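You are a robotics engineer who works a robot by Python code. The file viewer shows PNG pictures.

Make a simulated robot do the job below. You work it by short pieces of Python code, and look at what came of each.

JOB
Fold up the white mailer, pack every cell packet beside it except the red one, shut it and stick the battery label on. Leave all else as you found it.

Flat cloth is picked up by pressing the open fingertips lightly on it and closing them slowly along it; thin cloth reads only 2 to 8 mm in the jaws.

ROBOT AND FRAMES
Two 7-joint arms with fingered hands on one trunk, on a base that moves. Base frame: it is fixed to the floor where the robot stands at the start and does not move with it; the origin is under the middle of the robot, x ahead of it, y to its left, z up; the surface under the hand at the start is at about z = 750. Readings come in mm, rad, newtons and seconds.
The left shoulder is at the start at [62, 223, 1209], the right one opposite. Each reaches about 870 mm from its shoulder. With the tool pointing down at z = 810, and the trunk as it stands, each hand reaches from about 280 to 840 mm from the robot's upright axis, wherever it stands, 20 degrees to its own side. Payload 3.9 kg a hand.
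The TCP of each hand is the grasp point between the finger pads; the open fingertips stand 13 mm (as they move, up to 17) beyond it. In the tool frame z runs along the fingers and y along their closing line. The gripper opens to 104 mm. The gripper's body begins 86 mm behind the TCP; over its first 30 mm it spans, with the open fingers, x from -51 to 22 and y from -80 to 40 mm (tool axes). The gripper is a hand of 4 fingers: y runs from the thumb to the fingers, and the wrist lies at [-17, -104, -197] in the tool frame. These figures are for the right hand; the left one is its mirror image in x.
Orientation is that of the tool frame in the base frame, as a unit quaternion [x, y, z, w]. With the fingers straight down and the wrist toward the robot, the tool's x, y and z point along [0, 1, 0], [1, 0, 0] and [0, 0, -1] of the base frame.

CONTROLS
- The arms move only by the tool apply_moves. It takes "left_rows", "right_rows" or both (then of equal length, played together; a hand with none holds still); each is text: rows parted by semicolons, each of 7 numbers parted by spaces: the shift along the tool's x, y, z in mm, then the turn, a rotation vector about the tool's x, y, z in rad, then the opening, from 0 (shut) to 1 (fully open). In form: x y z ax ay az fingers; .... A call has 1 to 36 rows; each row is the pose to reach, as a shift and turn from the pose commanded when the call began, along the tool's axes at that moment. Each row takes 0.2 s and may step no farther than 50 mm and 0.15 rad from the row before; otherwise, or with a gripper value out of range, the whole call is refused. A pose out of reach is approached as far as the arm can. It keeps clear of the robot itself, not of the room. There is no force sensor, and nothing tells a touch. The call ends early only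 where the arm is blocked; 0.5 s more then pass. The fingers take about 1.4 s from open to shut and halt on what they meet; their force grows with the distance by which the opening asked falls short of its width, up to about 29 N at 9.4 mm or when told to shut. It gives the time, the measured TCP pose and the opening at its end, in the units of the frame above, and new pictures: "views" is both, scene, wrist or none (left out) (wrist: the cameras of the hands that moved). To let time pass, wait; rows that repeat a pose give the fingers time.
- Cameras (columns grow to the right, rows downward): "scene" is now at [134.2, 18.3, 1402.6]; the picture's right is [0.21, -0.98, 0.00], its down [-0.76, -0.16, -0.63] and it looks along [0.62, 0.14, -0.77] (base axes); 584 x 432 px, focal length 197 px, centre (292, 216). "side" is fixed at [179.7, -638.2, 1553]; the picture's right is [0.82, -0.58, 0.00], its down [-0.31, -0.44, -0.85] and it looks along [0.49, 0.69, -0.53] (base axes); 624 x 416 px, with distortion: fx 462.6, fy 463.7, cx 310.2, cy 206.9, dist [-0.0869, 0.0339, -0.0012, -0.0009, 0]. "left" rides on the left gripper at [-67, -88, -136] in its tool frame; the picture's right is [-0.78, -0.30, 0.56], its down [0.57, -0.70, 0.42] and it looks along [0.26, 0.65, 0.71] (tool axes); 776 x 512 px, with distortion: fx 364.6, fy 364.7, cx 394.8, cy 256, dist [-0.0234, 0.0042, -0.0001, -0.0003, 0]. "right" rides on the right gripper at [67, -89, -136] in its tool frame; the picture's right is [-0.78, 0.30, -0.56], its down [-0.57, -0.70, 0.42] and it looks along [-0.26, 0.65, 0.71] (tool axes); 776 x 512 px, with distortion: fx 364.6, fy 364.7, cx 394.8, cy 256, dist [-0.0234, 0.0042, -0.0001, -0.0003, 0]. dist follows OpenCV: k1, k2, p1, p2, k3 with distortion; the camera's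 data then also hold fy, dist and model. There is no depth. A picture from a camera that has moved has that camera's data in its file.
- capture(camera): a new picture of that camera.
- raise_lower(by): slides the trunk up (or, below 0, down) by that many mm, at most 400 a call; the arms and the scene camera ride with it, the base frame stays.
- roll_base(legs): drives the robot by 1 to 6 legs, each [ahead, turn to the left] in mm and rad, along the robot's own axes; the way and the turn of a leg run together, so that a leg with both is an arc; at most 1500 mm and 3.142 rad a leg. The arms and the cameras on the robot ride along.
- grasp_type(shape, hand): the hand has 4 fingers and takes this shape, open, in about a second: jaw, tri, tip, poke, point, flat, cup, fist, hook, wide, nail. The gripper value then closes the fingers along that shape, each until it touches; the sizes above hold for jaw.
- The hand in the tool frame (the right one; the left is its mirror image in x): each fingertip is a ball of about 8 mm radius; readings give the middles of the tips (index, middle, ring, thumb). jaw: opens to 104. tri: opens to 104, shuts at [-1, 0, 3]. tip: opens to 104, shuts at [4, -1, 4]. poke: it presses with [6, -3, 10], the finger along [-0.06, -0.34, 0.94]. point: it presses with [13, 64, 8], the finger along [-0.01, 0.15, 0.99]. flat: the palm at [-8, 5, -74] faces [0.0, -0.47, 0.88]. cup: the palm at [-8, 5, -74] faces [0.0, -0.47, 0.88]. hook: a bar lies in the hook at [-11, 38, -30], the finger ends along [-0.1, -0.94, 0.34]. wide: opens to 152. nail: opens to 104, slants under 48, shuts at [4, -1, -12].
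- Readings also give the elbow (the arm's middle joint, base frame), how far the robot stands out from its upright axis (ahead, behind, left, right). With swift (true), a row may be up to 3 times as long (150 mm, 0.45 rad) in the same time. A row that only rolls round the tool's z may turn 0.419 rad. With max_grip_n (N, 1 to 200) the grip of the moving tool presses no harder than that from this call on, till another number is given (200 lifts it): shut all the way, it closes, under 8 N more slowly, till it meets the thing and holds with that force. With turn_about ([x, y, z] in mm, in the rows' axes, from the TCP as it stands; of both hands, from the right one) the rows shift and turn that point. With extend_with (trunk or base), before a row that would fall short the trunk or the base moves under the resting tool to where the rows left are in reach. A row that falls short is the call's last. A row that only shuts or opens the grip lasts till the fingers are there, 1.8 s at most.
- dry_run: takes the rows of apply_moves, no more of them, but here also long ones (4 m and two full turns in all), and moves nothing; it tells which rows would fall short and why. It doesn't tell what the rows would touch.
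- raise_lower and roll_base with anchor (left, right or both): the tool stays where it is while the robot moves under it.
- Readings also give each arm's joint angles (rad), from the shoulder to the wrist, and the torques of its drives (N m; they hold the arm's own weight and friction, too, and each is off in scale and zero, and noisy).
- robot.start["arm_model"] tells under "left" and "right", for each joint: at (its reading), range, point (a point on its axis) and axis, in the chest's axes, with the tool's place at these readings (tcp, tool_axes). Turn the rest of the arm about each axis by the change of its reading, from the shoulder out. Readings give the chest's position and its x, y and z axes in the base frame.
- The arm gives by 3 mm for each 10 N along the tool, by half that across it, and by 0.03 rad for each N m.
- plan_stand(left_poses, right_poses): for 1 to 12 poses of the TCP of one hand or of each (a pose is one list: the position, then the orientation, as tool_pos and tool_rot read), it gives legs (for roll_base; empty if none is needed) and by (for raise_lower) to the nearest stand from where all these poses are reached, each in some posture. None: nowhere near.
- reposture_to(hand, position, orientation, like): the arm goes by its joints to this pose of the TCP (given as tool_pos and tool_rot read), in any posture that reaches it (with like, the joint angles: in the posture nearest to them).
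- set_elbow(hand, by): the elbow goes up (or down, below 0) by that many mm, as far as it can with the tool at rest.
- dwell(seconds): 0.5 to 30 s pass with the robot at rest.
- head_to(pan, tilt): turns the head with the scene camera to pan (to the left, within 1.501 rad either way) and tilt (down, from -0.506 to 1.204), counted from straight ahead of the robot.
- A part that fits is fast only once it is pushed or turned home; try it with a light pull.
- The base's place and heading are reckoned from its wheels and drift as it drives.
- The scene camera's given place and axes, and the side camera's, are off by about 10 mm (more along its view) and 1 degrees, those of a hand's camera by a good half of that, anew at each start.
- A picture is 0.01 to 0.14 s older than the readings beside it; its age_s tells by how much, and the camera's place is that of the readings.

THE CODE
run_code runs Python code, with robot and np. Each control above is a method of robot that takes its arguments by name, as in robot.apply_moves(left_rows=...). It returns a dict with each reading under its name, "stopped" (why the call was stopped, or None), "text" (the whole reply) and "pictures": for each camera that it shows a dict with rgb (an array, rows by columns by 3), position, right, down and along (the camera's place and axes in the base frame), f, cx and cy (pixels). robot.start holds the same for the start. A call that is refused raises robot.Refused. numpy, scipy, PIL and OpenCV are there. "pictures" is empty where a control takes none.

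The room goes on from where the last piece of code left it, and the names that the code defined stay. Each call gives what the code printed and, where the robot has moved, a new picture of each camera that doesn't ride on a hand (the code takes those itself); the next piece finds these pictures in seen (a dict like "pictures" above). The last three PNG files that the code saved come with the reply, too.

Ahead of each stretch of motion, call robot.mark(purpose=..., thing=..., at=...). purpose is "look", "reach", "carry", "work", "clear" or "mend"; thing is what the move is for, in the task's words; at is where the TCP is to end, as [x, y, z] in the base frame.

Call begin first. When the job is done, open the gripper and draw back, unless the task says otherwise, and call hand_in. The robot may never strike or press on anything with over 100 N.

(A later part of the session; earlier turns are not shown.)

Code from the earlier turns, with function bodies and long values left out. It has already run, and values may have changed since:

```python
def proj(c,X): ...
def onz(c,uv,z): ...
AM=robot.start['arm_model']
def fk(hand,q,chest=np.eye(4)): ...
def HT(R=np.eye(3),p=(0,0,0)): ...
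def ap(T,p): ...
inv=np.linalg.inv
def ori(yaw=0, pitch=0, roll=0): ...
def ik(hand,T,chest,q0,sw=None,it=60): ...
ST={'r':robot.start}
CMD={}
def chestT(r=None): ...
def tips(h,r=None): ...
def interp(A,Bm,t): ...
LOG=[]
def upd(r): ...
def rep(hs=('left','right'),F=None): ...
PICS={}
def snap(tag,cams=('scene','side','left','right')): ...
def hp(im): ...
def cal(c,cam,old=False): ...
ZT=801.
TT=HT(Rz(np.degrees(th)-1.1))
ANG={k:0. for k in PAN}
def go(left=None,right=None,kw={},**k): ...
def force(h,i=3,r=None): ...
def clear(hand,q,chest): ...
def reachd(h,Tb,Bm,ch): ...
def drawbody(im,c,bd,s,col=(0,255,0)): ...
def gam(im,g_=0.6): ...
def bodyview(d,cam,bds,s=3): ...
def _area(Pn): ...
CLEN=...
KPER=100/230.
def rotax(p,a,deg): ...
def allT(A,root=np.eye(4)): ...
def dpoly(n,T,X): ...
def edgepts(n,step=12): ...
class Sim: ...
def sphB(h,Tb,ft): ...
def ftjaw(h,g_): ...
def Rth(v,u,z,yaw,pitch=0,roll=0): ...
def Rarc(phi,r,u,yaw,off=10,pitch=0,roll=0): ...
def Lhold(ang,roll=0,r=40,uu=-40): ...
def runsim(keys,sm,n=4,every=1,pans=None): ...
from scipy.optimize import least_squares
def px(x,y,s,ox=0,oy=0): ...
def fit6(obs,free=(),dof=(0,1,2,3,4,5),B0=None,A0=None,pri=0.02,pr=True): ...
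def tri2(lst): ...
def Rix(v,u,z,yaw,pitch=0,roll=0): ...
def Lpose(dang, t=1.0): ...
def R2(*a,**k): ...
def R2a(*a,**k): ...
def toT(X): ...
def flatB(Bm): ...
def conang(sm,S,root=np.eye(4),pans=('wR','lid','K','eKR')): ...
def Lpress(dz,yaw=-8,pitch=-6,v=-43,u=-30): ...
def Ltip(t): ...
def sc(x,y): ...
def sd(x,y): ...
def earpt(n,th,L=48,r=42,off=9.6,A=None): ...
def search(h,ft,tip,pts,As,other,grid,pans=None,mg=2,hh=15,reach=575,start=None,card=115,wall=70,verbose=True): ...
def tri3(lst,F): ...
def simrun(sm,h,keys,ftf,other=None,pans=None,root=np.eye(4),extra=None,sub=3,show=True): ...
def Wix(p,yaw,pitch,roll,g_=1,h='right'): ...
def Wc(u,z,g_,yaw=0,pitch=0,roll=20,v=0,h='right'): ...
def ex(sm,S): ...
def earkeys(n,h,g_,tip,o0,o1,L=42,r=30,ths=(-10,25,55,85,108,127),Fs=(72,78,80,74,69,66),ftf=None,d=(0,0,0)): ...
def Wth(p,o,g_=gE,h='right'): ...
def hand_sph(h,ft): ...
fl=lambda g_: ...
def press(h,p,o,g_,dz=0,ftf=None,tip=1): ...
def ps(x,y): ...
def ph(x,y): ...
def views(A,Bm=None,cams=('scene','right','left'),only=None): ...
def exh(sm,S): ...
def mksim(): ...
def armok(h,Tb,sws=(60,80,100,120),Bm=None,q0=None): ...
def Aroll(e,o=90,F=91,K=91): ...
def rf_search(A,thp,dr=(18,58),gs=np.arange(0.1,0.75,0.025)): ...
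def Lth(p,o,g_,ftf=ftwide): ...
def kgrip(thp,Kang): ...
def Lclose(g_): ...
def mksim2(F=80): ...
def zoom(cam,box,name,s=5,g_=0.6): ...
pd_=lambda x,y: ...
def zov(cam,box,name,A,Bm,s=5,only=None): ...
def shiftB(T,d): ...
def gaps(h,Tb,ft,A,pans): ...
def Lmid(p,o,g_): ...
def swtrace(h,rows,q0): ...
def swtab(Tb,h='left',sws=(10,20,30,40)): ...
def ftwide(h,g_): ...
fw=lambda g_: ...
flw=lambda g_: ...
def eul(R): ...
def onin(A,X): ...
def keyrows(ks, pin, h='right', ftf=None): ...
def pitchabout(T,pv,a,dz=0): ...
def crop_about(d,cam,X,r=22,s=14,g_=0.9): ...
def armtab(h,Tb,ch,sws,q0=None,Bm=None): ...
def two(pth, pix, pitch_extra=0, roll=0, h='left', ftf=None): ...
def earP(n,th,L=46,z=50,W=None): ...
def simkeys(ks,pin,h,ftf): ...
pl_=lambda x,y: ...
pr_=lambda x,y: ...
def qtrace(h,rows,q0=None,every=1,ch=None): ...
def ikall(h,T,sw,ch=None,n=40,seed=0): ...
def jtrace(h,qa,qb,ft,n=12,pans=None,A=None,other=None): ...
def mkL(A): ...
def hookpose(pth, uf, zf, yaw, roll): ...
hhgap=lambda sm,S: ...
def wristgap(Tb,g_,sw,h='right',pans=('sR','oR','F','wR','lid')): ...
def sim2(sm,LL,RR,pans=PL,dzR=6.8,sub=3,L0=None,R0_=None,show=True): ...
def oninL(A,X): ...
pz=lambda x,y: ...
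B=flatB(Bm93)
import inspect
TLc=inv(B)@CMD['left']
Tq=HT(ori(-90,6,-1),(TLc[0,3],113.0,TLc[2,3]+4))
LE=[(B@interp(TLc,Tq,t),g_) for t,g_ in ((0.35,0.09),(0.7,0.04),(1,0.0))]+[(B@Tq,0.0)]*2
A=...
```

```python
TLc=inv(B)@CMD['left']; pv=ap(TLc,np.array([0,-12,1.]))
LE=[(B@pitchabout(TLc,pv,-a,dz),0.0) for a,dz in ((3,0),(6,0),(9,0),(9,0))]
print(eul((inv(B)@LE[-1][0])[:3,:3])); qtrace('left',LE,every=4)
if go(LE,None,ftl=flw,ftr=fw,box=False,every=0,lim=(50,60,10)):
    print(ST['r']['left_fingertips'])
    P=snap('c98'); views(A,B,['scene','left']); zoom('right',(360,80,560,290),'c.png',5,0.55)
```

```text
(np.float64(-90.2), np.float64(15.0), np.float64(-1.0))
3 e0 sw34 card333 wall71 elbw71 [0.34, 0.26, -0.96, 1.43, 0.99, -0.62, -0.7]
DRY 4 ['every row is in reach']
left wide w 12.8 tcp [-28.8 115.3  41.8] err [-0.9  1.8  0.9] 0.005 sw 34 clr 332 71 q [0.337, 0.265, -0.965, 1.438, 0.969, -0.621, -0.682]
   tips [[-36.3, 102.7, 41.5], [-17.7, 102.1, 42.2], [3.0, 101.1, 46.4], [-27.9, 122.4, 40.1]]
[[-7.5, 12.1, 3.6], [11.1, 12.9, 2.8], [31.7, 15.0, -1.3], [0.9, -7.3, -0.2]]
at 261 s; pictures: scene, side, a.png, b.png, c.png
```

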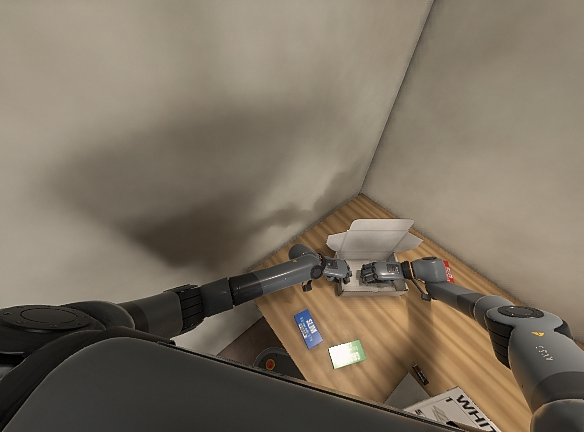

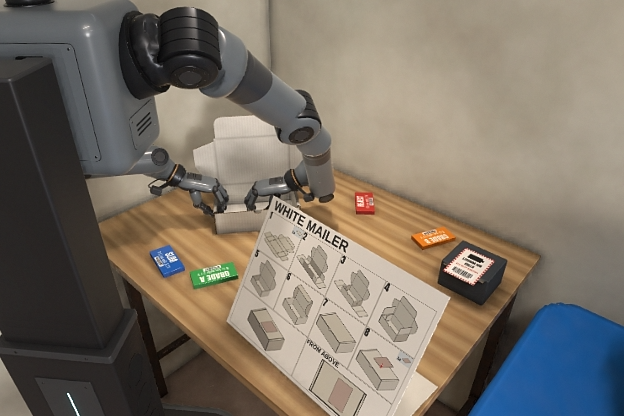

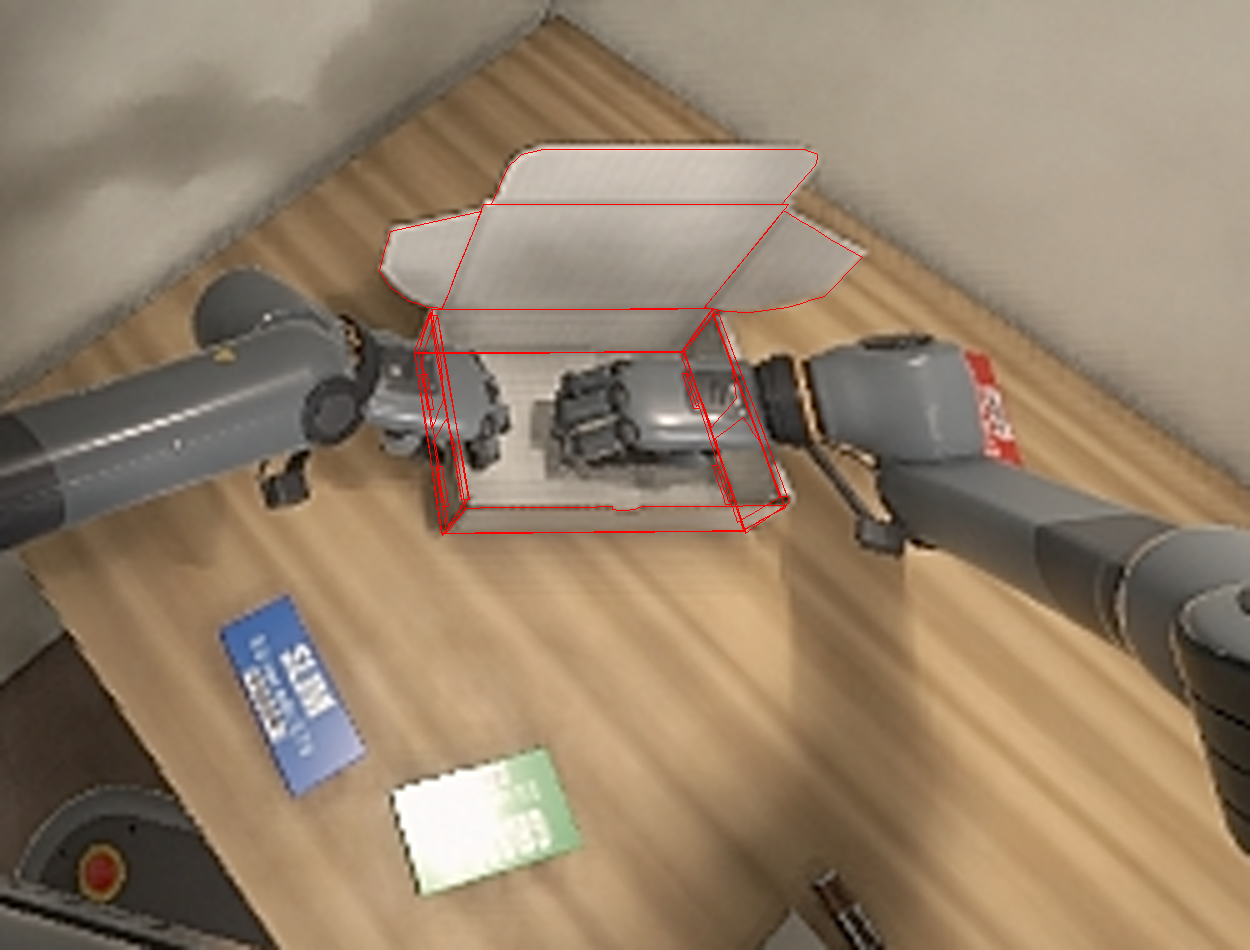

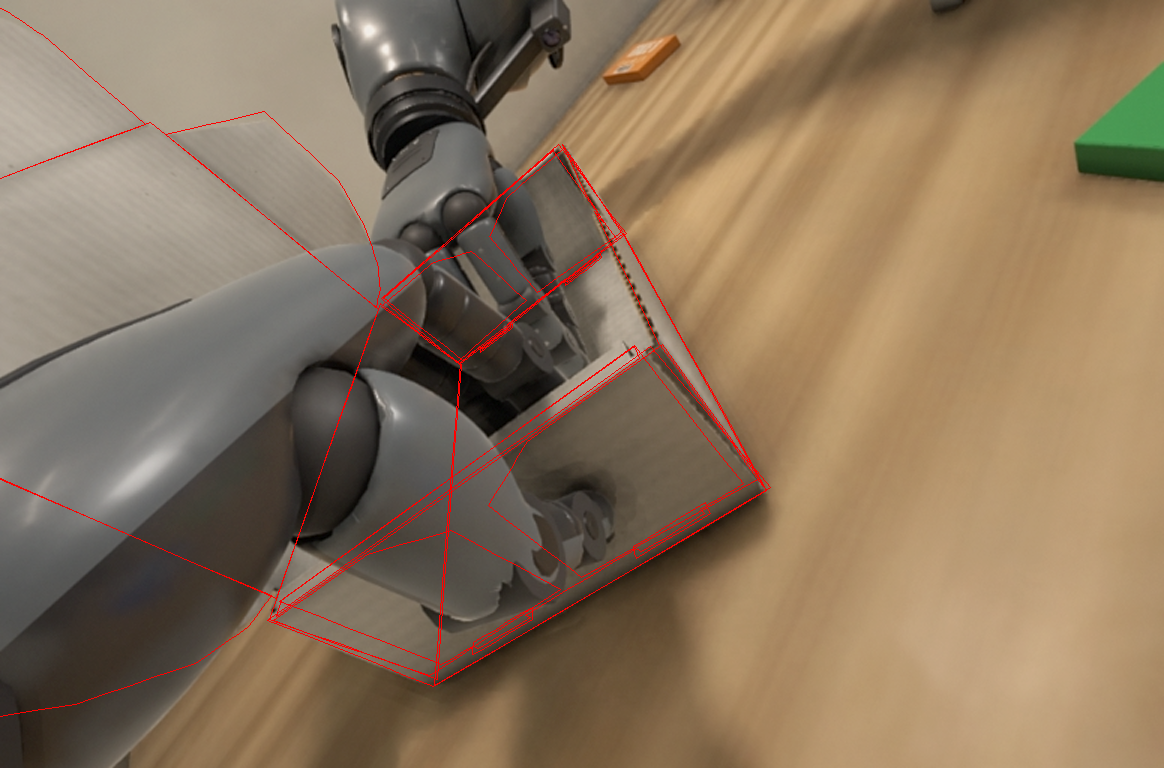

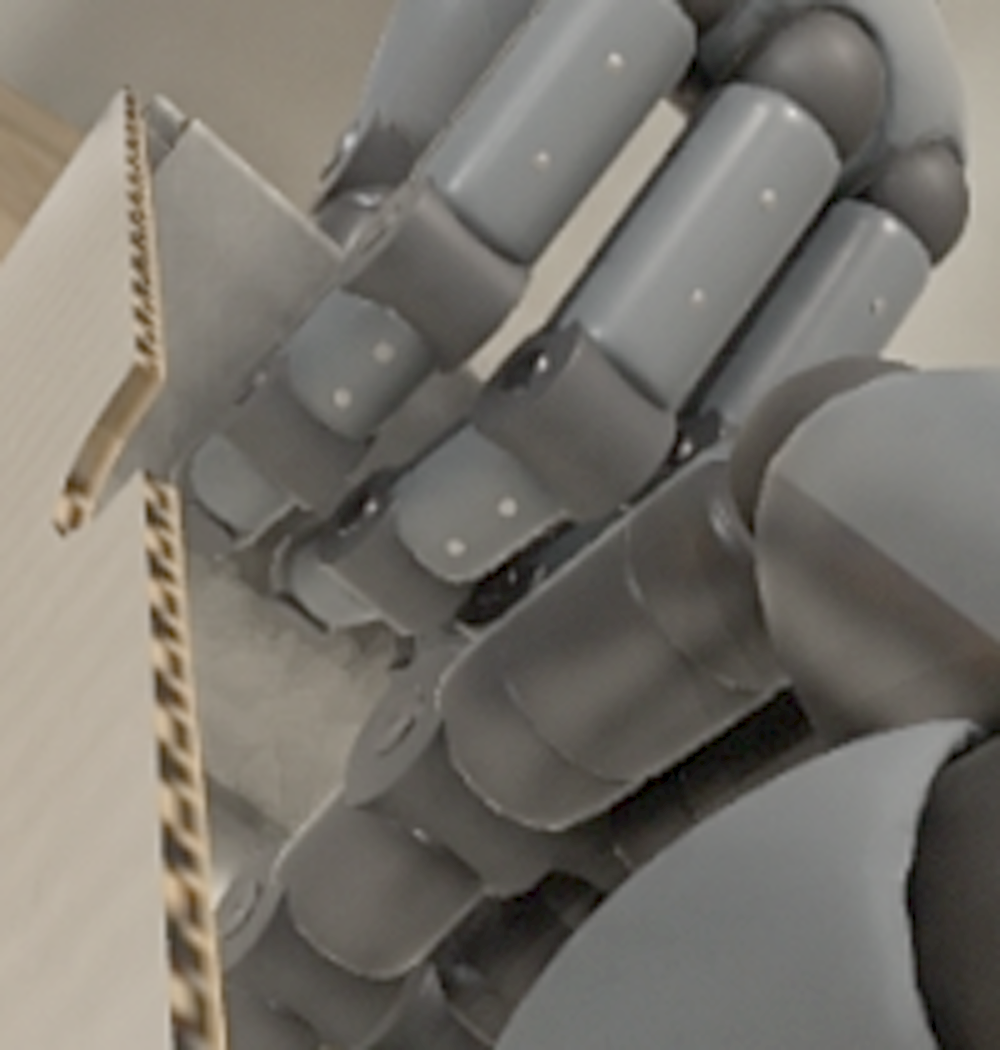

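```python
TLc=inv(B)@CMD['left']; pv=ap(TLc,np.array([0,-7,0.]))
LE=[(B@pitchabout(TLc,pv,-a,dz),0.0) for a,dz in ((-4,-1),(-8,-2),(-12,-3),(-16,-4.5),(-18,-5.5))]
print(eul((inv(B)@LE[-1][0])[:3,:3])); qtrace('left',LE,every=5)
robot.mark(purpose='work',thing='press the left inner wall down into its slots',at=list(map(float,LE[-1][0][:3,3])))
if go(LE,None,ftl=flw,ftr=fw,box=False,every=0,lim=(50,55,10)):
    print(ST['r']['left_fingertips']); print([l for l in ST['r']['text'].split('\n') if not l.startswith(('left','right','trunk','robot','stands','chest','head'))])
    P=snap('c99'); views(A,B,['scene']); zoom('left',(380,200,540,360),'b.png',6,0.7); zoom('right',(360,80,560,290),'c.png',5,0.55)
```

```text
(np.float64(-89.8), np.float64(-3.0), np.float64(-1.0))
4 e0 sw31 card289 wall87 elbw87 [0.44, 0.15, -1.03, 1.32, 0.69, -0.87, -0.39]
DRY 5 ['every row is in reach']
left wide w 13.1 tcp [-28.4 113.5  40.3] err [-0.5  0.2  7.1] 0.008 sw 31 clr 289 86 q [0.438, 0.152, -1.021, 1.351, 0.677, -0.881, -0.379]
   tips [[-35.8, 103.9, 36.6], [-16.8, 102.9, 38.0], [2.9, 102.0, 40.1], [-28.3, 122.6, 39.9]]
[[-7.4, 9.7, 3.4], [11.6, 10.7, 1.6], [31.2, 11.6, -0.8], [0.2, -9.1, 0.8]]
['clock: 262.0']
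at 262 s; pictures: scene, side, a.png, b.png, c.png
```

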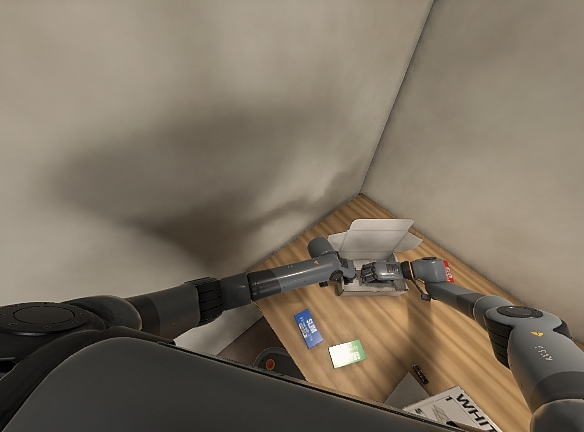

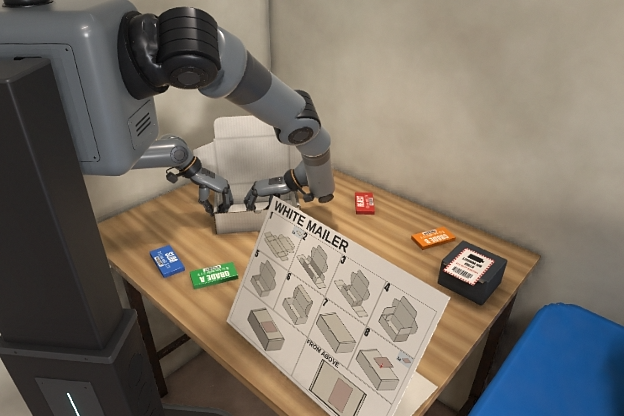

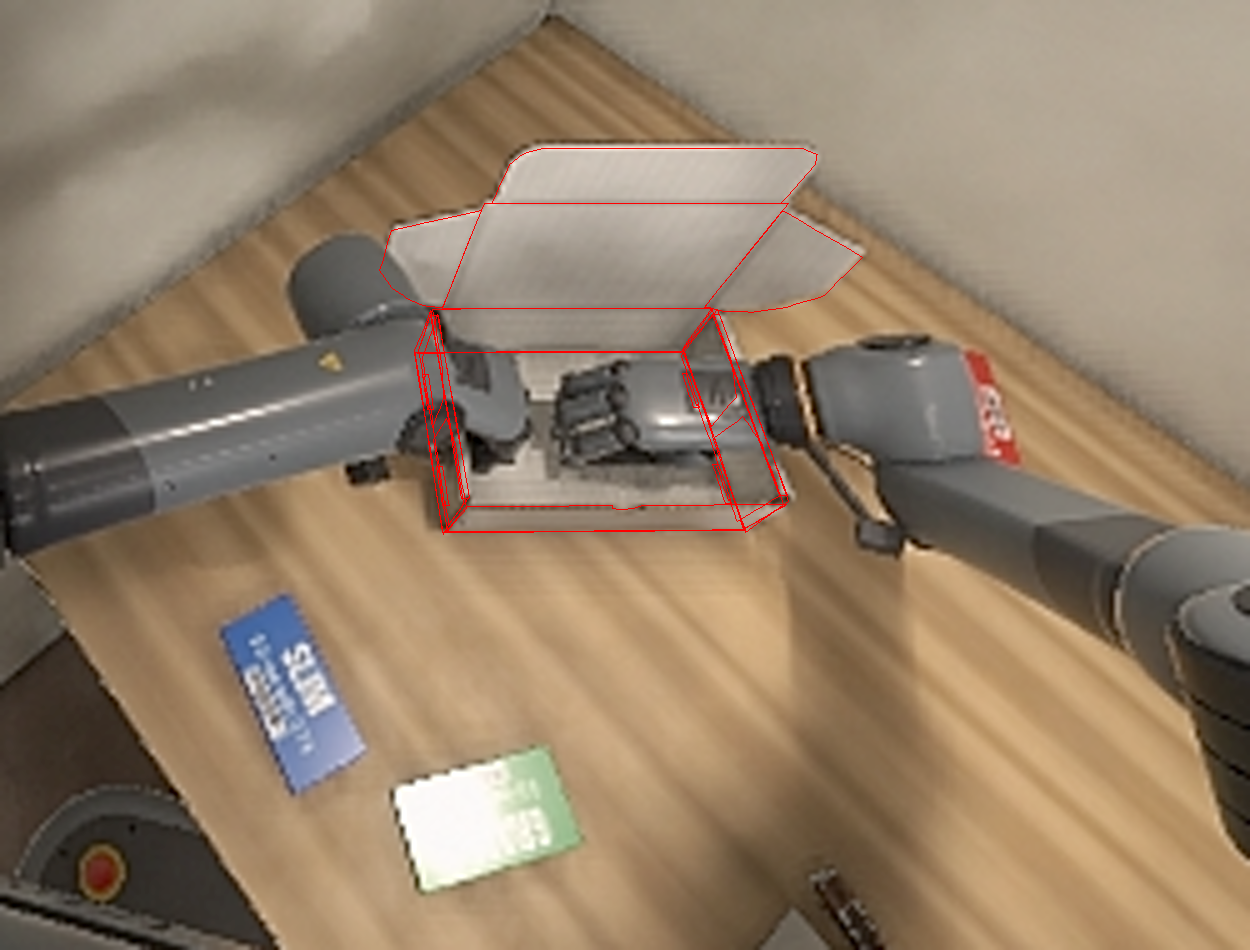

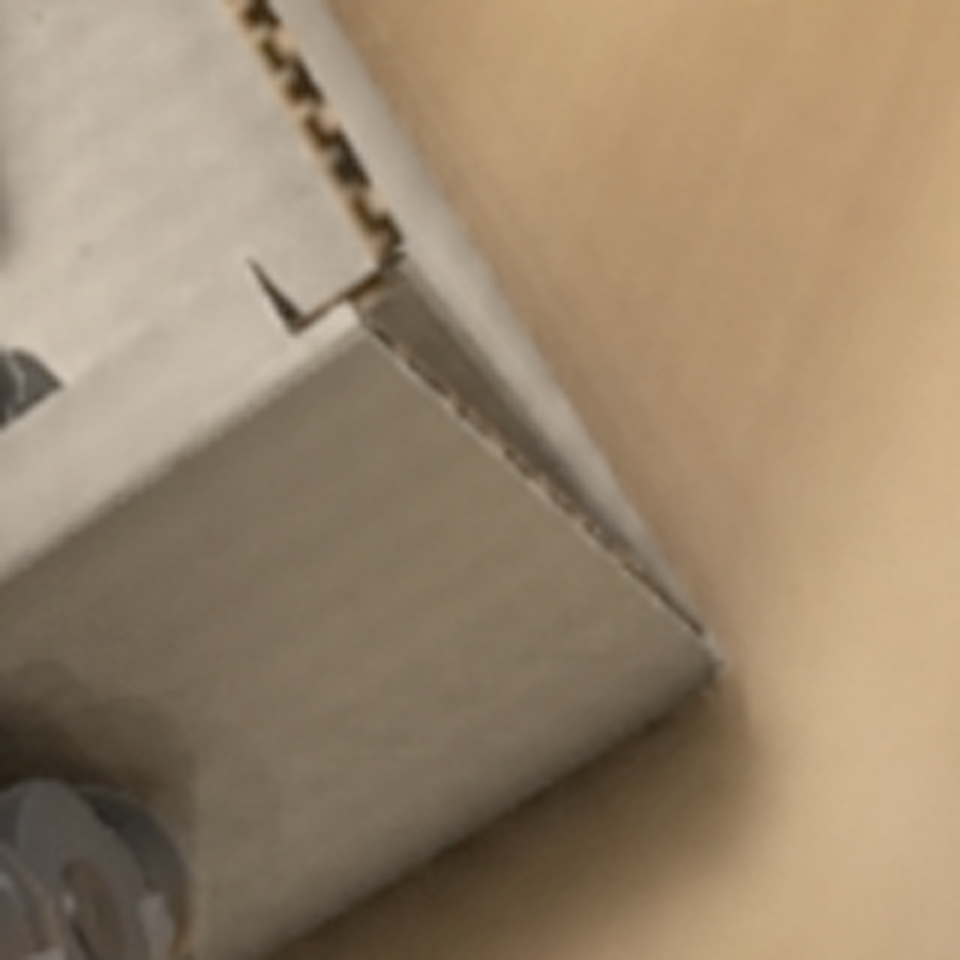

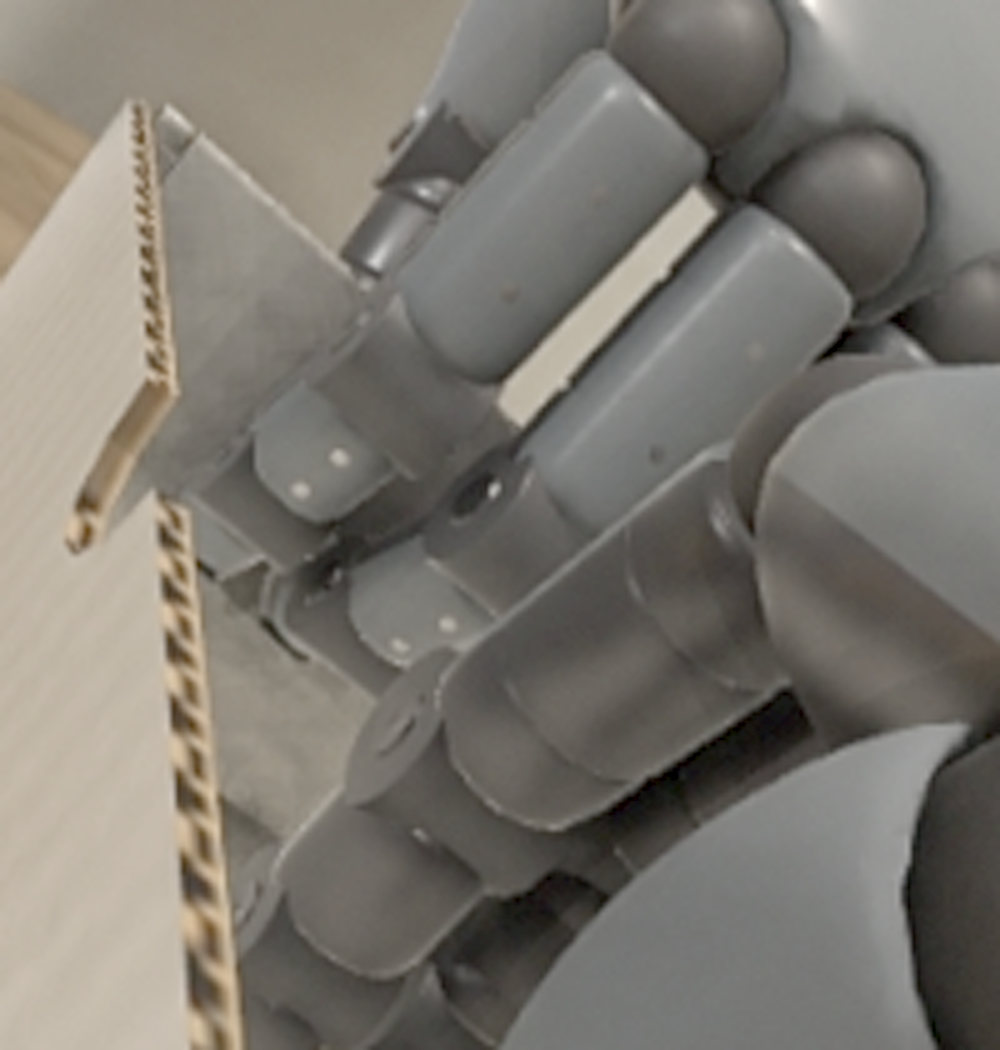

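```python
print(len(LOG), type(LOG[0]))
for i,r in enumerate(LOG):
    t=r['text'] if isinstance(r,dict) and 'text' in r else str(r)
    if 'click' in t.lower() or 'sound' in t.lower() or 'heard' in t.lower(): print(i,t)
print(ST['r']['text'])
```

```text
109 <class 'dict'>
clock: 262.0
left_tool_pos: [596.1, 389.7, 841.3]
left_tool_rot: [0.855, 0.519, -0.018, -0.016]
left_gripper_width: 13.1
left_shape: wide
left_fingertips: [[-7.4, 9.7, 3.4], [11.6, 10.7, 1.6], [31.2, 11.6, -0.8], [0.2, -9.1, 0.8]]
left_joint angles: [0.438, 0.152, -1.021, 1.351, 0.677, -0.881, -0.379]
left_joint torques: [9.25, -2.37, 2.57, 2.22, -0.91, 0.65, -0.09]
left_elbow: [185.1, 443.9, 1125.5]
right_tool_pos: [701.0, 344.3, 819.5]
right_tool_rot: [-0.447, 0.874, 0.178, -0.069]
right_gripper_width: 9.5
right_shape: wide
right_fingertips: [[7.6, 10.9, 4.1], [-11.1, 11.1, 3.9], [-30.5, 11.7, -0.5], [-0.8, -12.0, 1.9]]
right_joint angles: [0.717, 0.695, -1.787, 0.592, 0.01, 1.223, 0.579]
right_joint torques: [6.97, 3.71, -0.09, -2.28, -1.12, -1.28, -0.15]
right_elbow: [664.9, 86.0, 1208.8]
left joints allow a turn about the tool's z of: [1.047, -0.873]
trunk travel left (down, up): [-833.0, 107.0]
robot x, y, heading: [214.6, 132.3, 0.852]
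stands out: [552.0, 237.0, 307.0, 462.0]
chest position: [212.3, 128.1, 1379.9]
chest axes: [[0.658, 0.753, 0.0039], [-0.753, 0.658, -0.002], [-0.0041, -0.0016, 1.0]]
head pan, tilt: [0.215, 0.883]
at 262 s; pictures: none, as the robot has not moved
```

```python
zoom('side',(140,235,250,300),'a.png',11,0.8)
zoom('side',(400,215,520,310),'b.png',10,0.8)
zoom('scene',(285,300,375,375),'c.png',13,1.2)
```

```text
at 262 s; pictures: a.png, b.png, c.png
```

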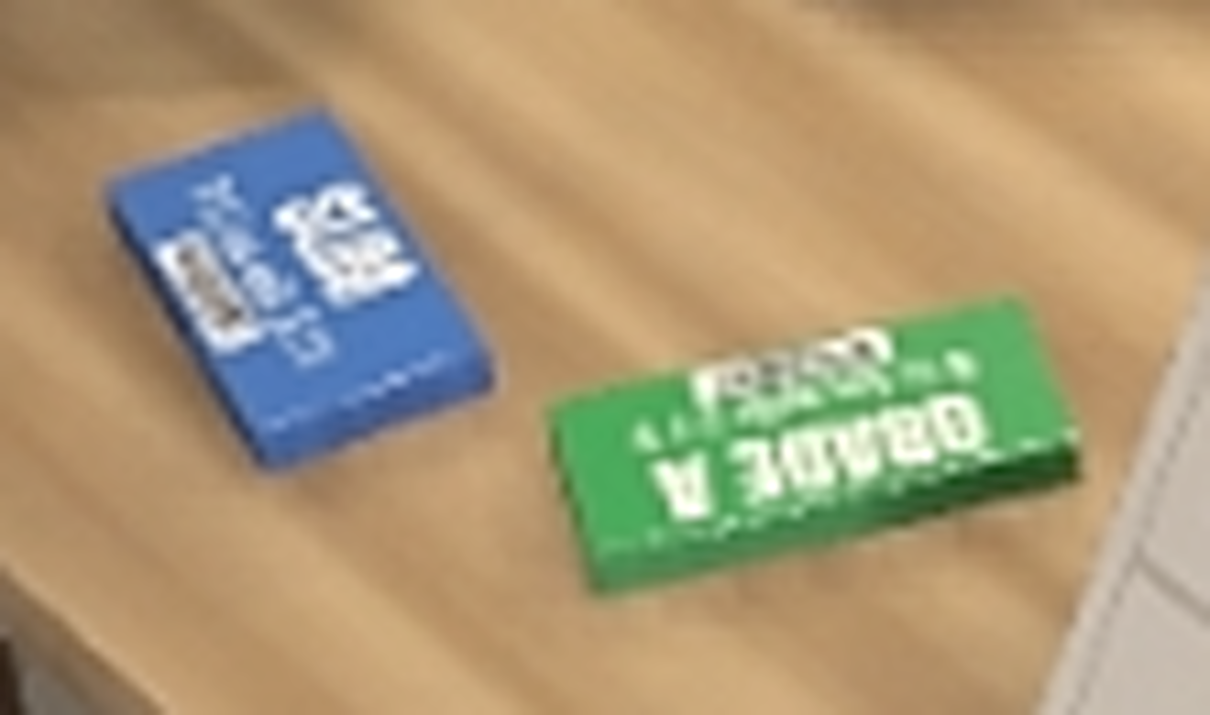

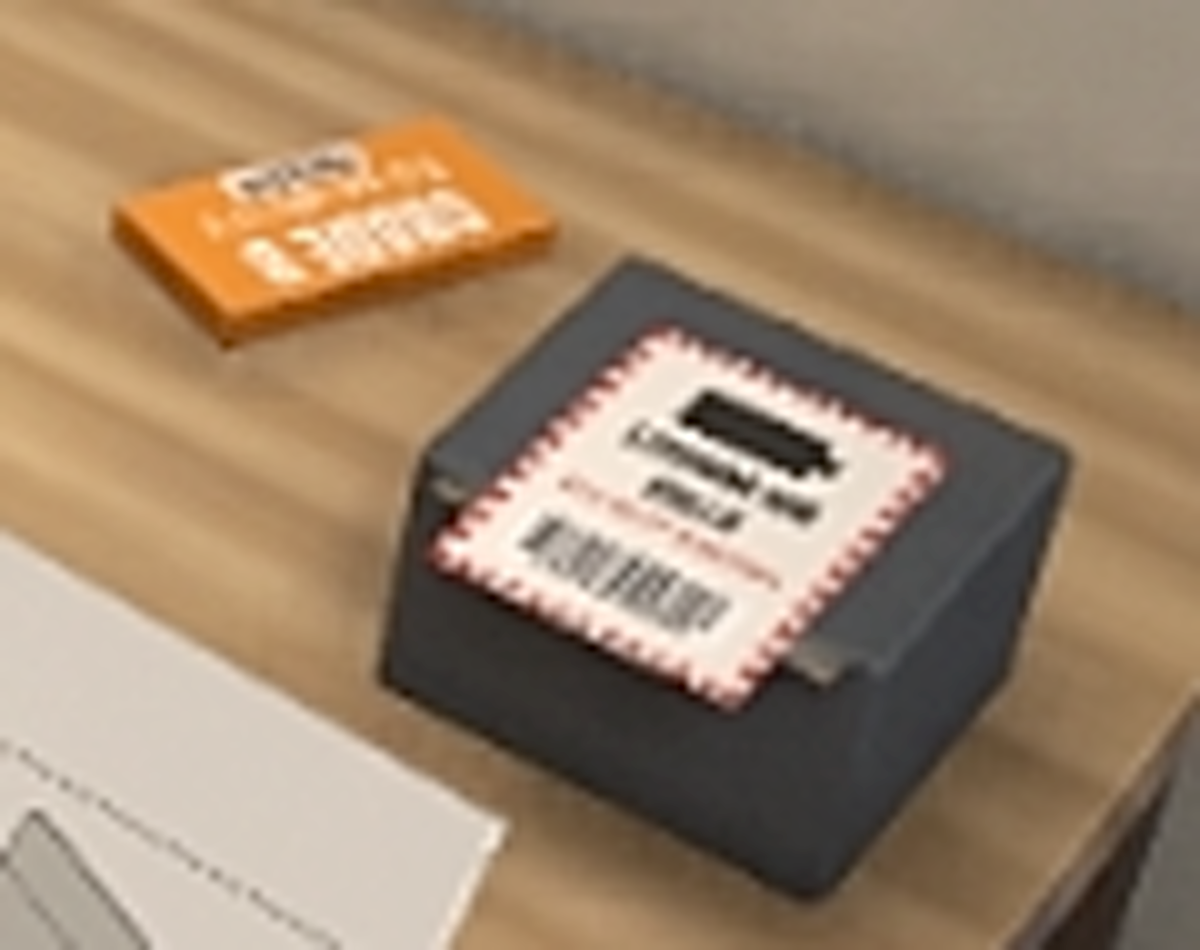

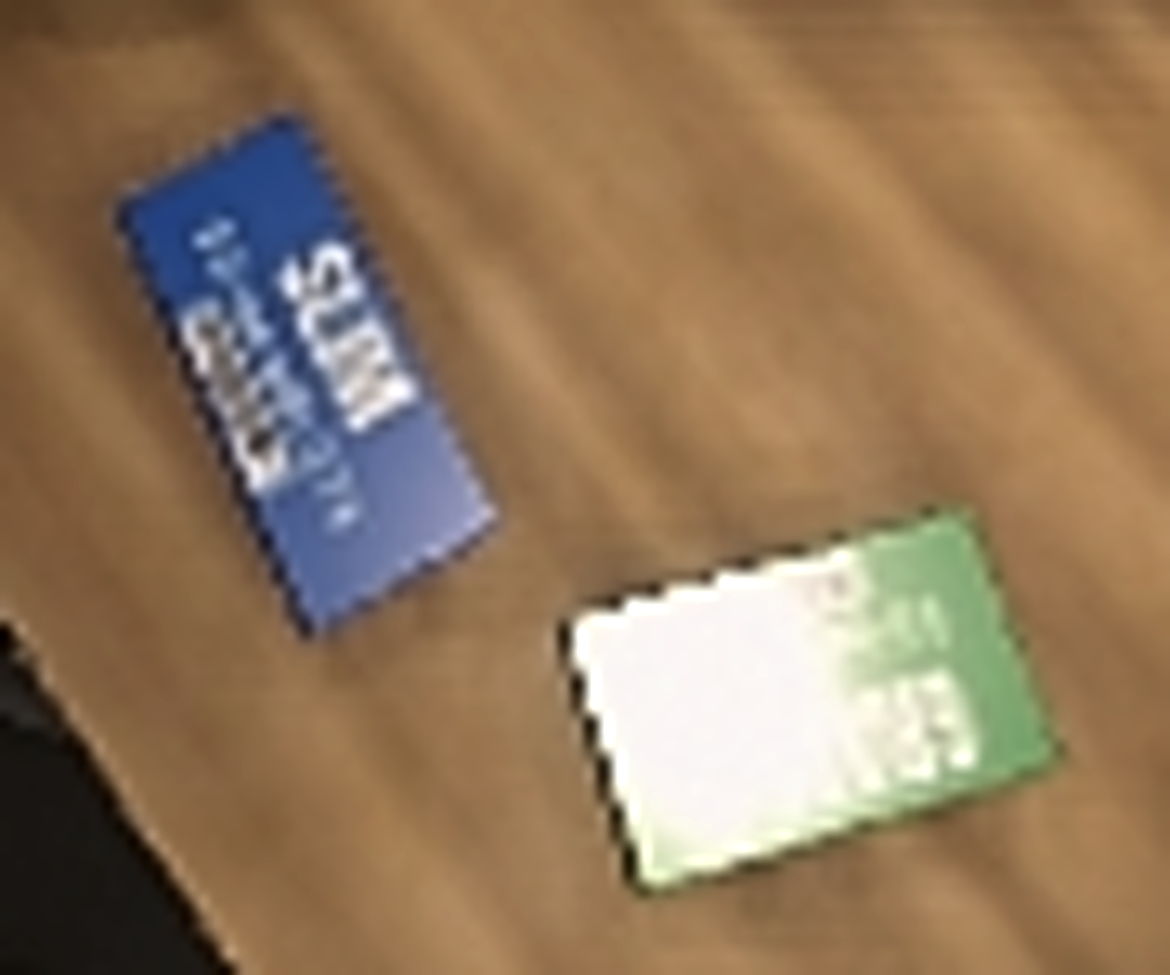

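```python
def onT(d,cam,uv,z):
    return ap(inv(TT),onz(cal(d[cam],cam),np.array(uv),ZT+z))[:,:2]
def rect(p):
    p=np.array(p); c=p.mean(0); e1=((p[1]-p[0])+(p[2]-p[3]))/2; e2=((p[3]-p[0])+(p[2]-p[1]))/2
    return 'c',c.round(1),'e1 %.1f @%.1f'%(np.linalg.norm(e1),np.degrees(np.arctan2(e1[1],e1[0]))),'e2 %.1f @%.1f'%(np.linalg.norm(e2),np.degrees(np.arctan2(e2[1],e2[0])))
sc=lambda x,y: px(x,y,13,285*13,300*13); sa=lambda x,y: px(x,y,11,140*11,235*11); sb=lambda x,y: px(x,y,10,400*10,215*10)
print('blue scene',rect(onT(P,'scene',[sc(112,208),sc(292,105),sc(502,518),sc(312,645)],15)))
print('blue side',rect(onT(P,'side',[sa(103,185),sa(323,103),sa(495,345),sa(262,435)],15)))
print('green scene',rect(onT(P,'scene',[sc(560,615),sc(968,500),sc(1068,760),sc(642,900)],17)))
print('green side',rect(onT(P,'side',[sa(545,400),sa(1020,290),sa(1080,438),sa(597,552)],17)))
print('orange side',rect(onT(P,'side',[sb(112,208),sb(440,112),sb(560,222),sb(228,320)],15)))
print('orange side bottom',onT(P,'side',[sb(228,350),sb(112,235)],0),onT(P,'side',[sb(228,320),sb(112,208)],15))
print('green side bottom',onT(P,'side',[sa(597,598),sa(1080,482)],0),onT(P,'side',[sa(597,552),sa(1080,438)],17))
print('blue side bottom',onT(P,'side',[sa(265,473),sa(495,385)],0),onT(P,'side',[sa(262,435),sa(495,345)],15))
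print('block bottom',onT(P,'side',[sb(378,685),sb(812,908),sb(1008,680)],0))
for z in (60,70,80): print(z,onT(P,'side',[sb(420,455),sb(875,672),sb(1078,455),sb(632,250)],z).round().tolist(), rect(onT(P,'side',[sb(425,555),sb(732,715),sb(955,462),sb(662,318)],z)))
P96=PICS['c97']; Pk=P; P=P96; zoom('left',(640,0,776,140),'a.png',7,0.8); P=Pk
zoom('right',(0,0,330,120),'b.png',3.6,0.8)
P=PICS['c95']; zoom('left',(420,0,776,130),'c.png',3.4,0.8); P=Pk
```

```text
blue scene ('c', array([463.5, 227.8]), 'e1 57.2 @-11.6', 'e2 110.8 @-103.2')
blue side ('c', array([464.1, 225.1]), 'e1 55.6 @-11.6', 'e2 109.8 @-102.7')
green scene ('c', array([511.7,  93.8]), 'e1 111.3 @-26.2', 'e2 57.0 @-116.5')
green side ('c', array([512. ,  90.2]), 'e1 108.0 @-26.0', 'e2 55.2 @-114.7')
orange side ('c', array([1018. , -227.6]), 'e1 111.9 @-23.6', 'e2 56.1 @-115.2')
orange side bottom [[ 962.5 -228.5]
 [ 986.2 -177. ]] [[ 955.4 -230.4]
 [ 978.1 -180. ]]
green side bottom [[453.3  93.9]
 [550.6  46.2]] [[452.5  88.8]
 [548.5  41.5]]
blue side bottom [[426.  182.7]
 [479.8 170.4]] [[424.9 177.4]
 [479.1 165.7]]
block bottom [[ 870.3 -326.6]
 [ 869.9 -441.8]
 [ 977.7 -443.4]]
60 [[884.0, -320.0], [885.0, -437.0], [993.0, -440.0], [996.0, -319.0]] ('c', array([ 911.3, -378.6]), 'e1 80.1 @-92.6', 'e2 122.1 @0.2')
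70 [[872.0, -325.0], [872.0, -440.0], [979.0, -443.0], [982.0, -324.0]] ('c', array([ 898.7, -382.7]), 'e1 79.0 @-92.6', 'e2 120.4 @0.2')
80 [[860.0, -330.0], [860.0, -443.0], [966.0, -447.0], [968.0, -329.0]] ('c', array([ 886. , -386.8]), 'e1 77.8 @-92.6', 'e2 118.6 @0.2')
at 262 s; pictures: a.png, b.png, c.png
```

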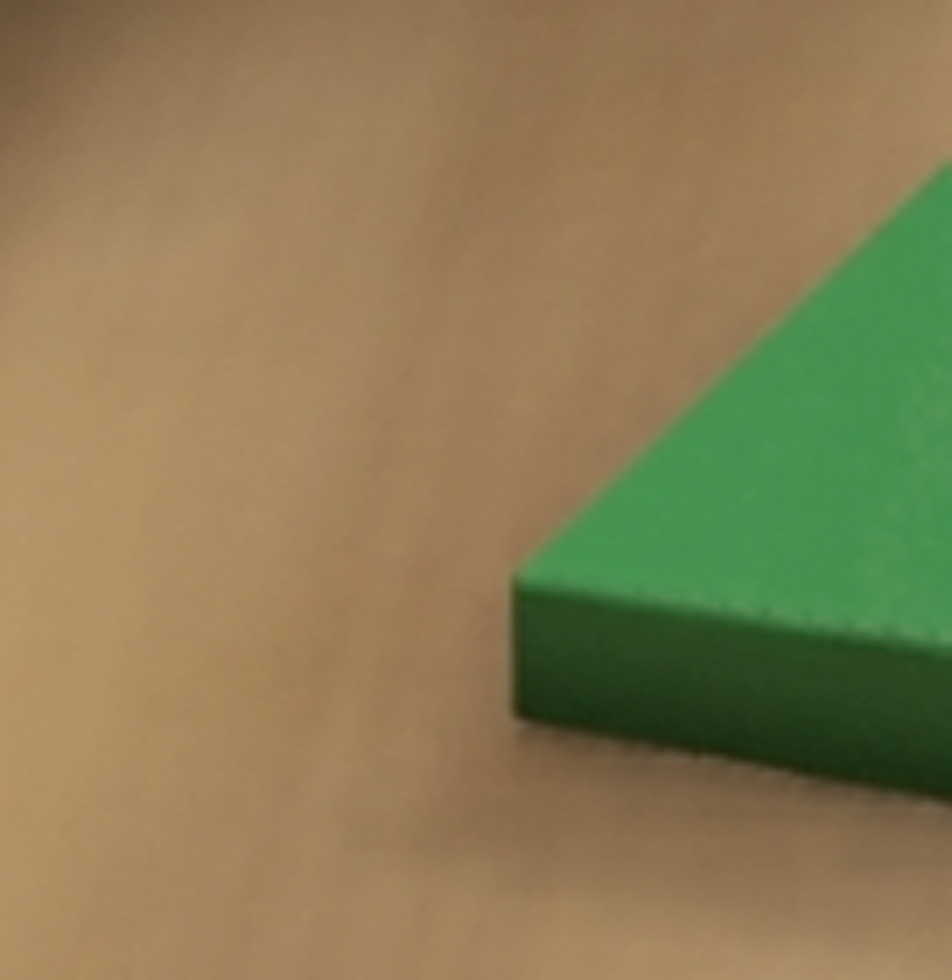

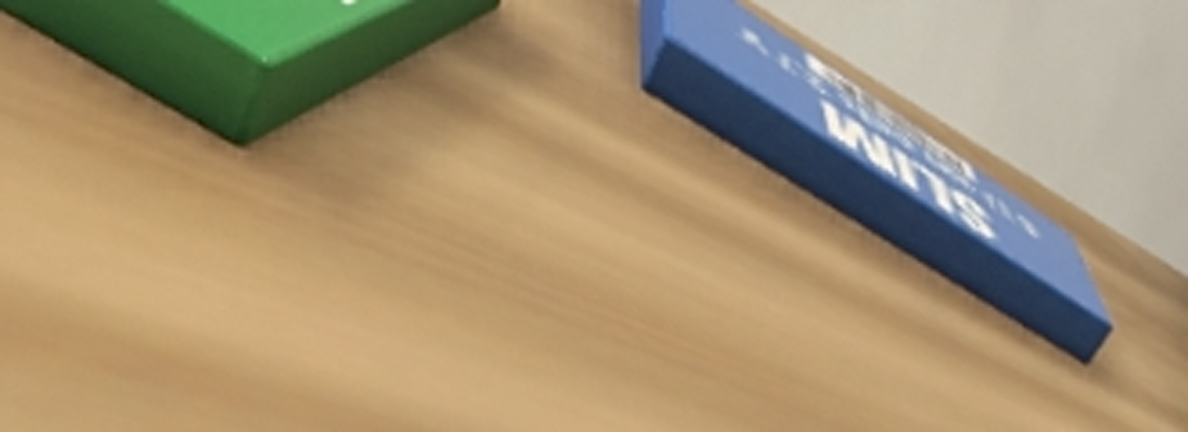

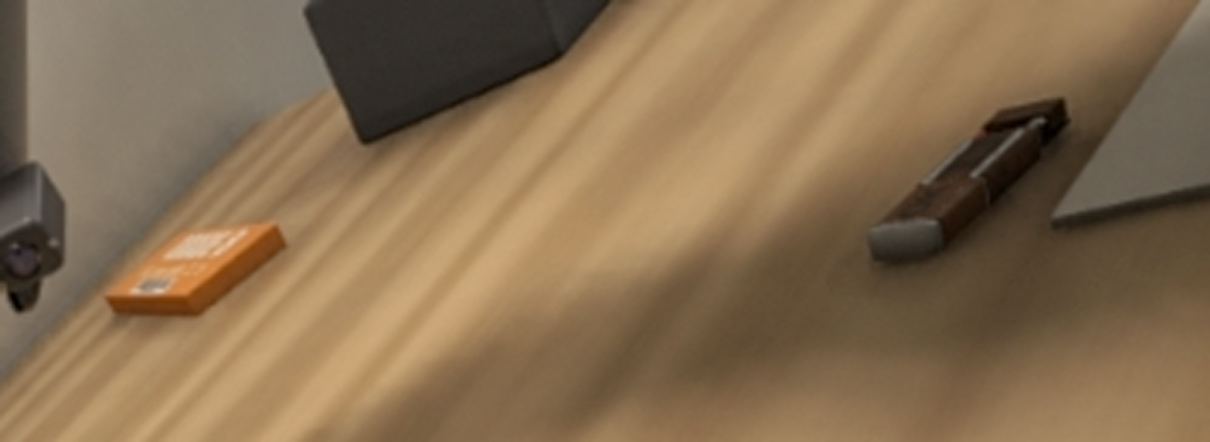

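```python
def height(d,cam,top,bot):
    c=cal(d[cam],cam); b=onz(c,np.array([bot]),ZT)[0]
    s=least_squares(lambda h:proj(c,(b+[0,0,h[0]])[None])[0]-top,[10.]); return ap(inv(TT),b).round(1),s.x.round(1),s.fun.round(1)
z3=lambda x,y: px(x,y,3.6)
print('green',height(P,'right',z3(268,66),z3(243,147)))
print('blue',height(P,'right',z3(665,39),z3(645,91)),height(P,'right',z3(1112,327),z3(1089,364)))
z7=lambda x,y: px(x,y,7,640*7,0); print('green L',height(PICS['c97'],'left',z7(514,577),z7(514,718)))
z4=lambda x,y: px(x,y,3.4,420*3.4,0); print('orange L',height(PICS['c95'],'left',z4(277,223),z4(287,244)),height(PICS['c95'],'left',z4(187,297),z4(196,316)),height(PICS['c95'],'left',z4(107,296),z4(114,313)))
print('block',height(PICS['c95'],'left',z4(305,10),z4(363,143)), onT(PICS['c95'],'left',[z4(560,57)],0))
ch=chestT(); print(ap(inv(TT),fk('left',ST['r']['left_joint angles'],ch)[1]).round())
def TP(x,y,z,o): return TT@HT(ori(*o),np.array([x,y,ZT+z],float))
def armT(h,T,sws,ch=None,q0=None):
    ch=chestT() if ch is None else ch; o=[]
    for s_ in sws:
        q,e=ik(h,T,ch,ST['r'][h+'_joint angles'] if q0 is None else q0,s_,it=80); c=clear(h,q,ch)
        o.append(f"sw{s_} e{e:.0f} c{c[0]:.0f} w{c[1]:.0f} {np.round(q,2).tolist()}")
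    return '\n   '.join(o)
for o in ((65,0,0),(65,0,-15),(65,10,-15),(-24,0,0),(-24,15,0)):
    print(o,armT('right',TP(1019,-227,12,o),(30,60,90)))
print(AM['right']['range'])
```

```text
green (array([574.4,  94.1, 801. ]), array([11.8]), array([0.3, 0.1]))
blue (array([477.9, 169.6, 801. ]), array([11.6]), array([1. , 0.4])) (array([502.8, 277. , 801. ]), array([11.7]), array([0.4, 0.3]))
green L (array([574. ,  90.9, 801. ]), array([12.4]), array([-0.,  0.]))
orange L (array([ 958.8, -233.9,  801. ]), array([11.2]), array([-0.,  0.])) (array([ 982.9, -184.1,  801. ]), array([10.3]), array([-0.3,  0.1])) (array([1080.7, -230. ,  801. ]), array([10.2]), array([-0.6,  0.3]))
block (array([ 975.8, -337.6,  801. ]), array([70.9]), array([ 0.1, -0. ])) [[ 868.4 -337.3]]
[[ 195.  249. 1380.]
 [ 160.  309. 1382.]
 [ 182.  339. 1304.]
 [ 261.  397. 1124.]
 [ 364.  370. 1084.]
 [ 598.  340. 1042.]
 [ 622.  321.  997.]]
(65, 0, 0) sw30 e108 c142 w537 [0.74, 0.99, -2.57, 0.57, 1.84, 0.96, 0.73]
   sw60 e134 c103 w540 [0.54, 0.97, -2.35, 0.32, 1.39, 0.91, 0.89]
   sw90 e173 c143 w537 [0.75, 0.99, -2.49, 0.52, 1.37, 1.03, 0.75]
(65, 0, -15) sw30 e88 c113 w539 [0.59, 0.97, -2.57, 0.44, 1.79, 0.82, 0.52]
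   sw60 e98 c79 w541 [0.45, 0.93, -2.34, 0.24, 1.32, 0.78, 0.66]
   sw90 e141 c79 w539 [0.55, 0.84, -2.5, 0.22, 1.37, 1.01, 0.66]
(65, 10, -15) sw30 e111 c92 w541 [0.42, 1.01, -2.27, 0.33, 1.69, 0.93, 0.47]
   sw60 e73 c78 w540 [0.52, 0.86, -2.57, 0.32, 2.08, 1.02, 0.5]
   sw90 e102 c81 w541 [0.45, 0.94, -2.27, 0.27, 1.61, 0.94, 0.5]
(-24, 0, 0) sw30 e41 c50 w543 [0.31, 0.64, 1.04, 0.42, -2.86, 0.48, 3.0]
   sw60 e39 c69 w543 [0.31, 0.72, 0.76, 0.31, -2.86, 0.44, 3.0]
   sw90 e0 c85 w543 [0.29, 0.97, -0.95, 0.62, 0.68, -0.36, 1.42]
(-24, 15, 0) sw30 e0 c-3 w545 [0.14, 0.57, 0.2, 0.53, -0.69, -0.29, 1.58]
   sw60 e0 c20 w545 [0.11, 0.75, -0.32, 0.56, -0.47, -0.34, 1.93]
   sw90 e0 c56 w545 [0.16, 0.93, -0.86, 0.61, -0.29, -0.38, 2.29]
[[-1.15192, 2.96706], [-0.40143, 2.56563], [-2.56563, 2.56563], [0.03491, 2.51327], [-2.86234, 2.86234], [-2.00713, 2.00713], [-3.00197, 3.00197]]
at 262 s; pictures: none, as the robot has not moved
```

```python
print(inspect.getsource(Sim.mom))
ORG=np.array([1020.,-230.5]); aO=-24.5
def chdz(dz):
    c=chestT().copy(); c[2,3]+=dz; return c
def bestik(h,T,ch,sws,q0s):
    out=[]
    for s_ in sws:
        for q0 in q0s:
            q,e=ik(h,T,ch,q0,s_,it=80)
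            if e<1: c=clear(h,q,ch); out.append((s_,round(c[0]),round(c[1]),np.round(q,2).tolist())); break
    return out
q0s=[ST['r']['right_joint angles'],[0.3,0.9,-0.9,0.6,0.2,0.6,0.5]]
d1=np.array([np.cos(np.radians(aO)),np.sin(np.radians(aO))])
for dz in (0,-50,-90,-130):
    for o in ((65.5,2,-8),(55,2,-8)):
        p=ORG-18*d1
        print(dz,o,bestik('right',TP(p[0],p[1],13,o),chdz(dz),(60,90,110),q0s))
```

```text
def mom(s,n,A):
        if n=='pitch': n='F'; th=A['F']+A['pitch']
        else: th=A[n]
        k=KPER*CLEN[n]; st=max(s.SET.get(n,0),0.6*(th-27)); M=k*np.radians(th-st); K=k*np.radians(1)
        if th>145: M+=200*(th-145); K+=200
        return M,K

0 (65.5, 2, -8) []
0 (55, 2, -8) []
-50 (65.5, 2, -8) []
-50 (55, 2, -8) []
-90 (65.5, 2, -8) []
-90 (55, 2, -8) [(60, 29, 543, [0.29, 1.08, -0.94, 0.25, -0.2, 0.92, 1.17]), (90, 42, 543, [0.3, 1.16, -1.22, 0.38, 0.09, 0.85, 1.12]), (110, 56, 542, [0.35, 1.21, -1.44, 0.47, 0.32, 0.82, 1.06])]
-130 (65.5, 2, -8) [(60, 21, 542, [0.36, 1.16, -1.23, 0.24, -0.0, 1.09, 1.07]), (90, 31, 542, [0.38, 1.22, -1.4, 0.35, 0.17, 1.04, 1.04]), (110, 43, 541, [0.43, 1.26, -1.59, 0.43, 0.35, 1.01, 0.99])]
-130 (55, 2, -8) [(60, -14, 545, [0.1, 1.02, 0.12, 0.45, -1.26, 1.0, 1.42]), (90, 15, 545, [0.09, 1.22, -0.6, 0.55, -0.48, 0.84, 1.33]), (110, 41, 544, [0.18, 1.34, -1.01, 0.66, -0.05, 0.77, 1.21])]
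at 262 s; pictures: none, as the robot has not moved
```

```python
last=None
for r in LOG:
    p=r.get('robot x, y, heading')
    if p is not None and (last is None or np.abs(np.array(p)-last).max()>5 or abs(p[2]-last[2])>0.02):
        last=np.array(p); print(r['clock'],p,'T',ap(inv(TT),np.array([p[0],p[1],0.]))[:2].round(),round(np.degrees(p[2]-np.arctan2(TT[1,0],TT[0,0])),1),r['stands out'],r['chest position'][2])
print(np.degrees(np.arctan2(TT[1,0],TT[0,0])),KPER,CLEN)
zoom('scene',(130,290,330,432),'a.png',6,0.6); zoom('side',(0,180,260,416),'b.png',4,0.6); zoom('side',(220,185,460,416),'c.png',5,0.9)
```

```text
3.4 [2.7, 0.7, -0.0] T [3. 0.] -11.2 [563.0, 235.0, 581.0, 550.0] 1386.4
11.5 [222.5, 169.2, 0.565] T [251. 123.] 21.2 [565.0, 237.0, 339.0, 458.0] 1387.9
67.3 [290.0, 210.0, 0.565] T [325. 150.] 21.2 [606.0, 239.0, 341.0, 346.0] 1486.2
114.7 [289.0, 209.8, 0.852] T [324. 150.] 37.6 [614.0, 236.0, 284.0, 509.0] 1420.0
200.9 [214.5, 132.2, 0.85] T [236.  88.] 37.5 [569.0, 237.0, 285.0, 507.0] 1380.2
11.2185925953127 0.43478260869565216 {'F': 231, 'K': 231, 'lid': 215, 'tuck': 204, 'wL': 138, 'wR': 138, 'oL': 154, 'oR': 154, 'sL': 146, 'sR': 146, 'iL': 146, 'iR': 146, 'eFL': 66, 'eFR': 66, 'eKL': 66, 'eKR': 66}
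at 262 s; pictures: a.png, b.png, c.png
```

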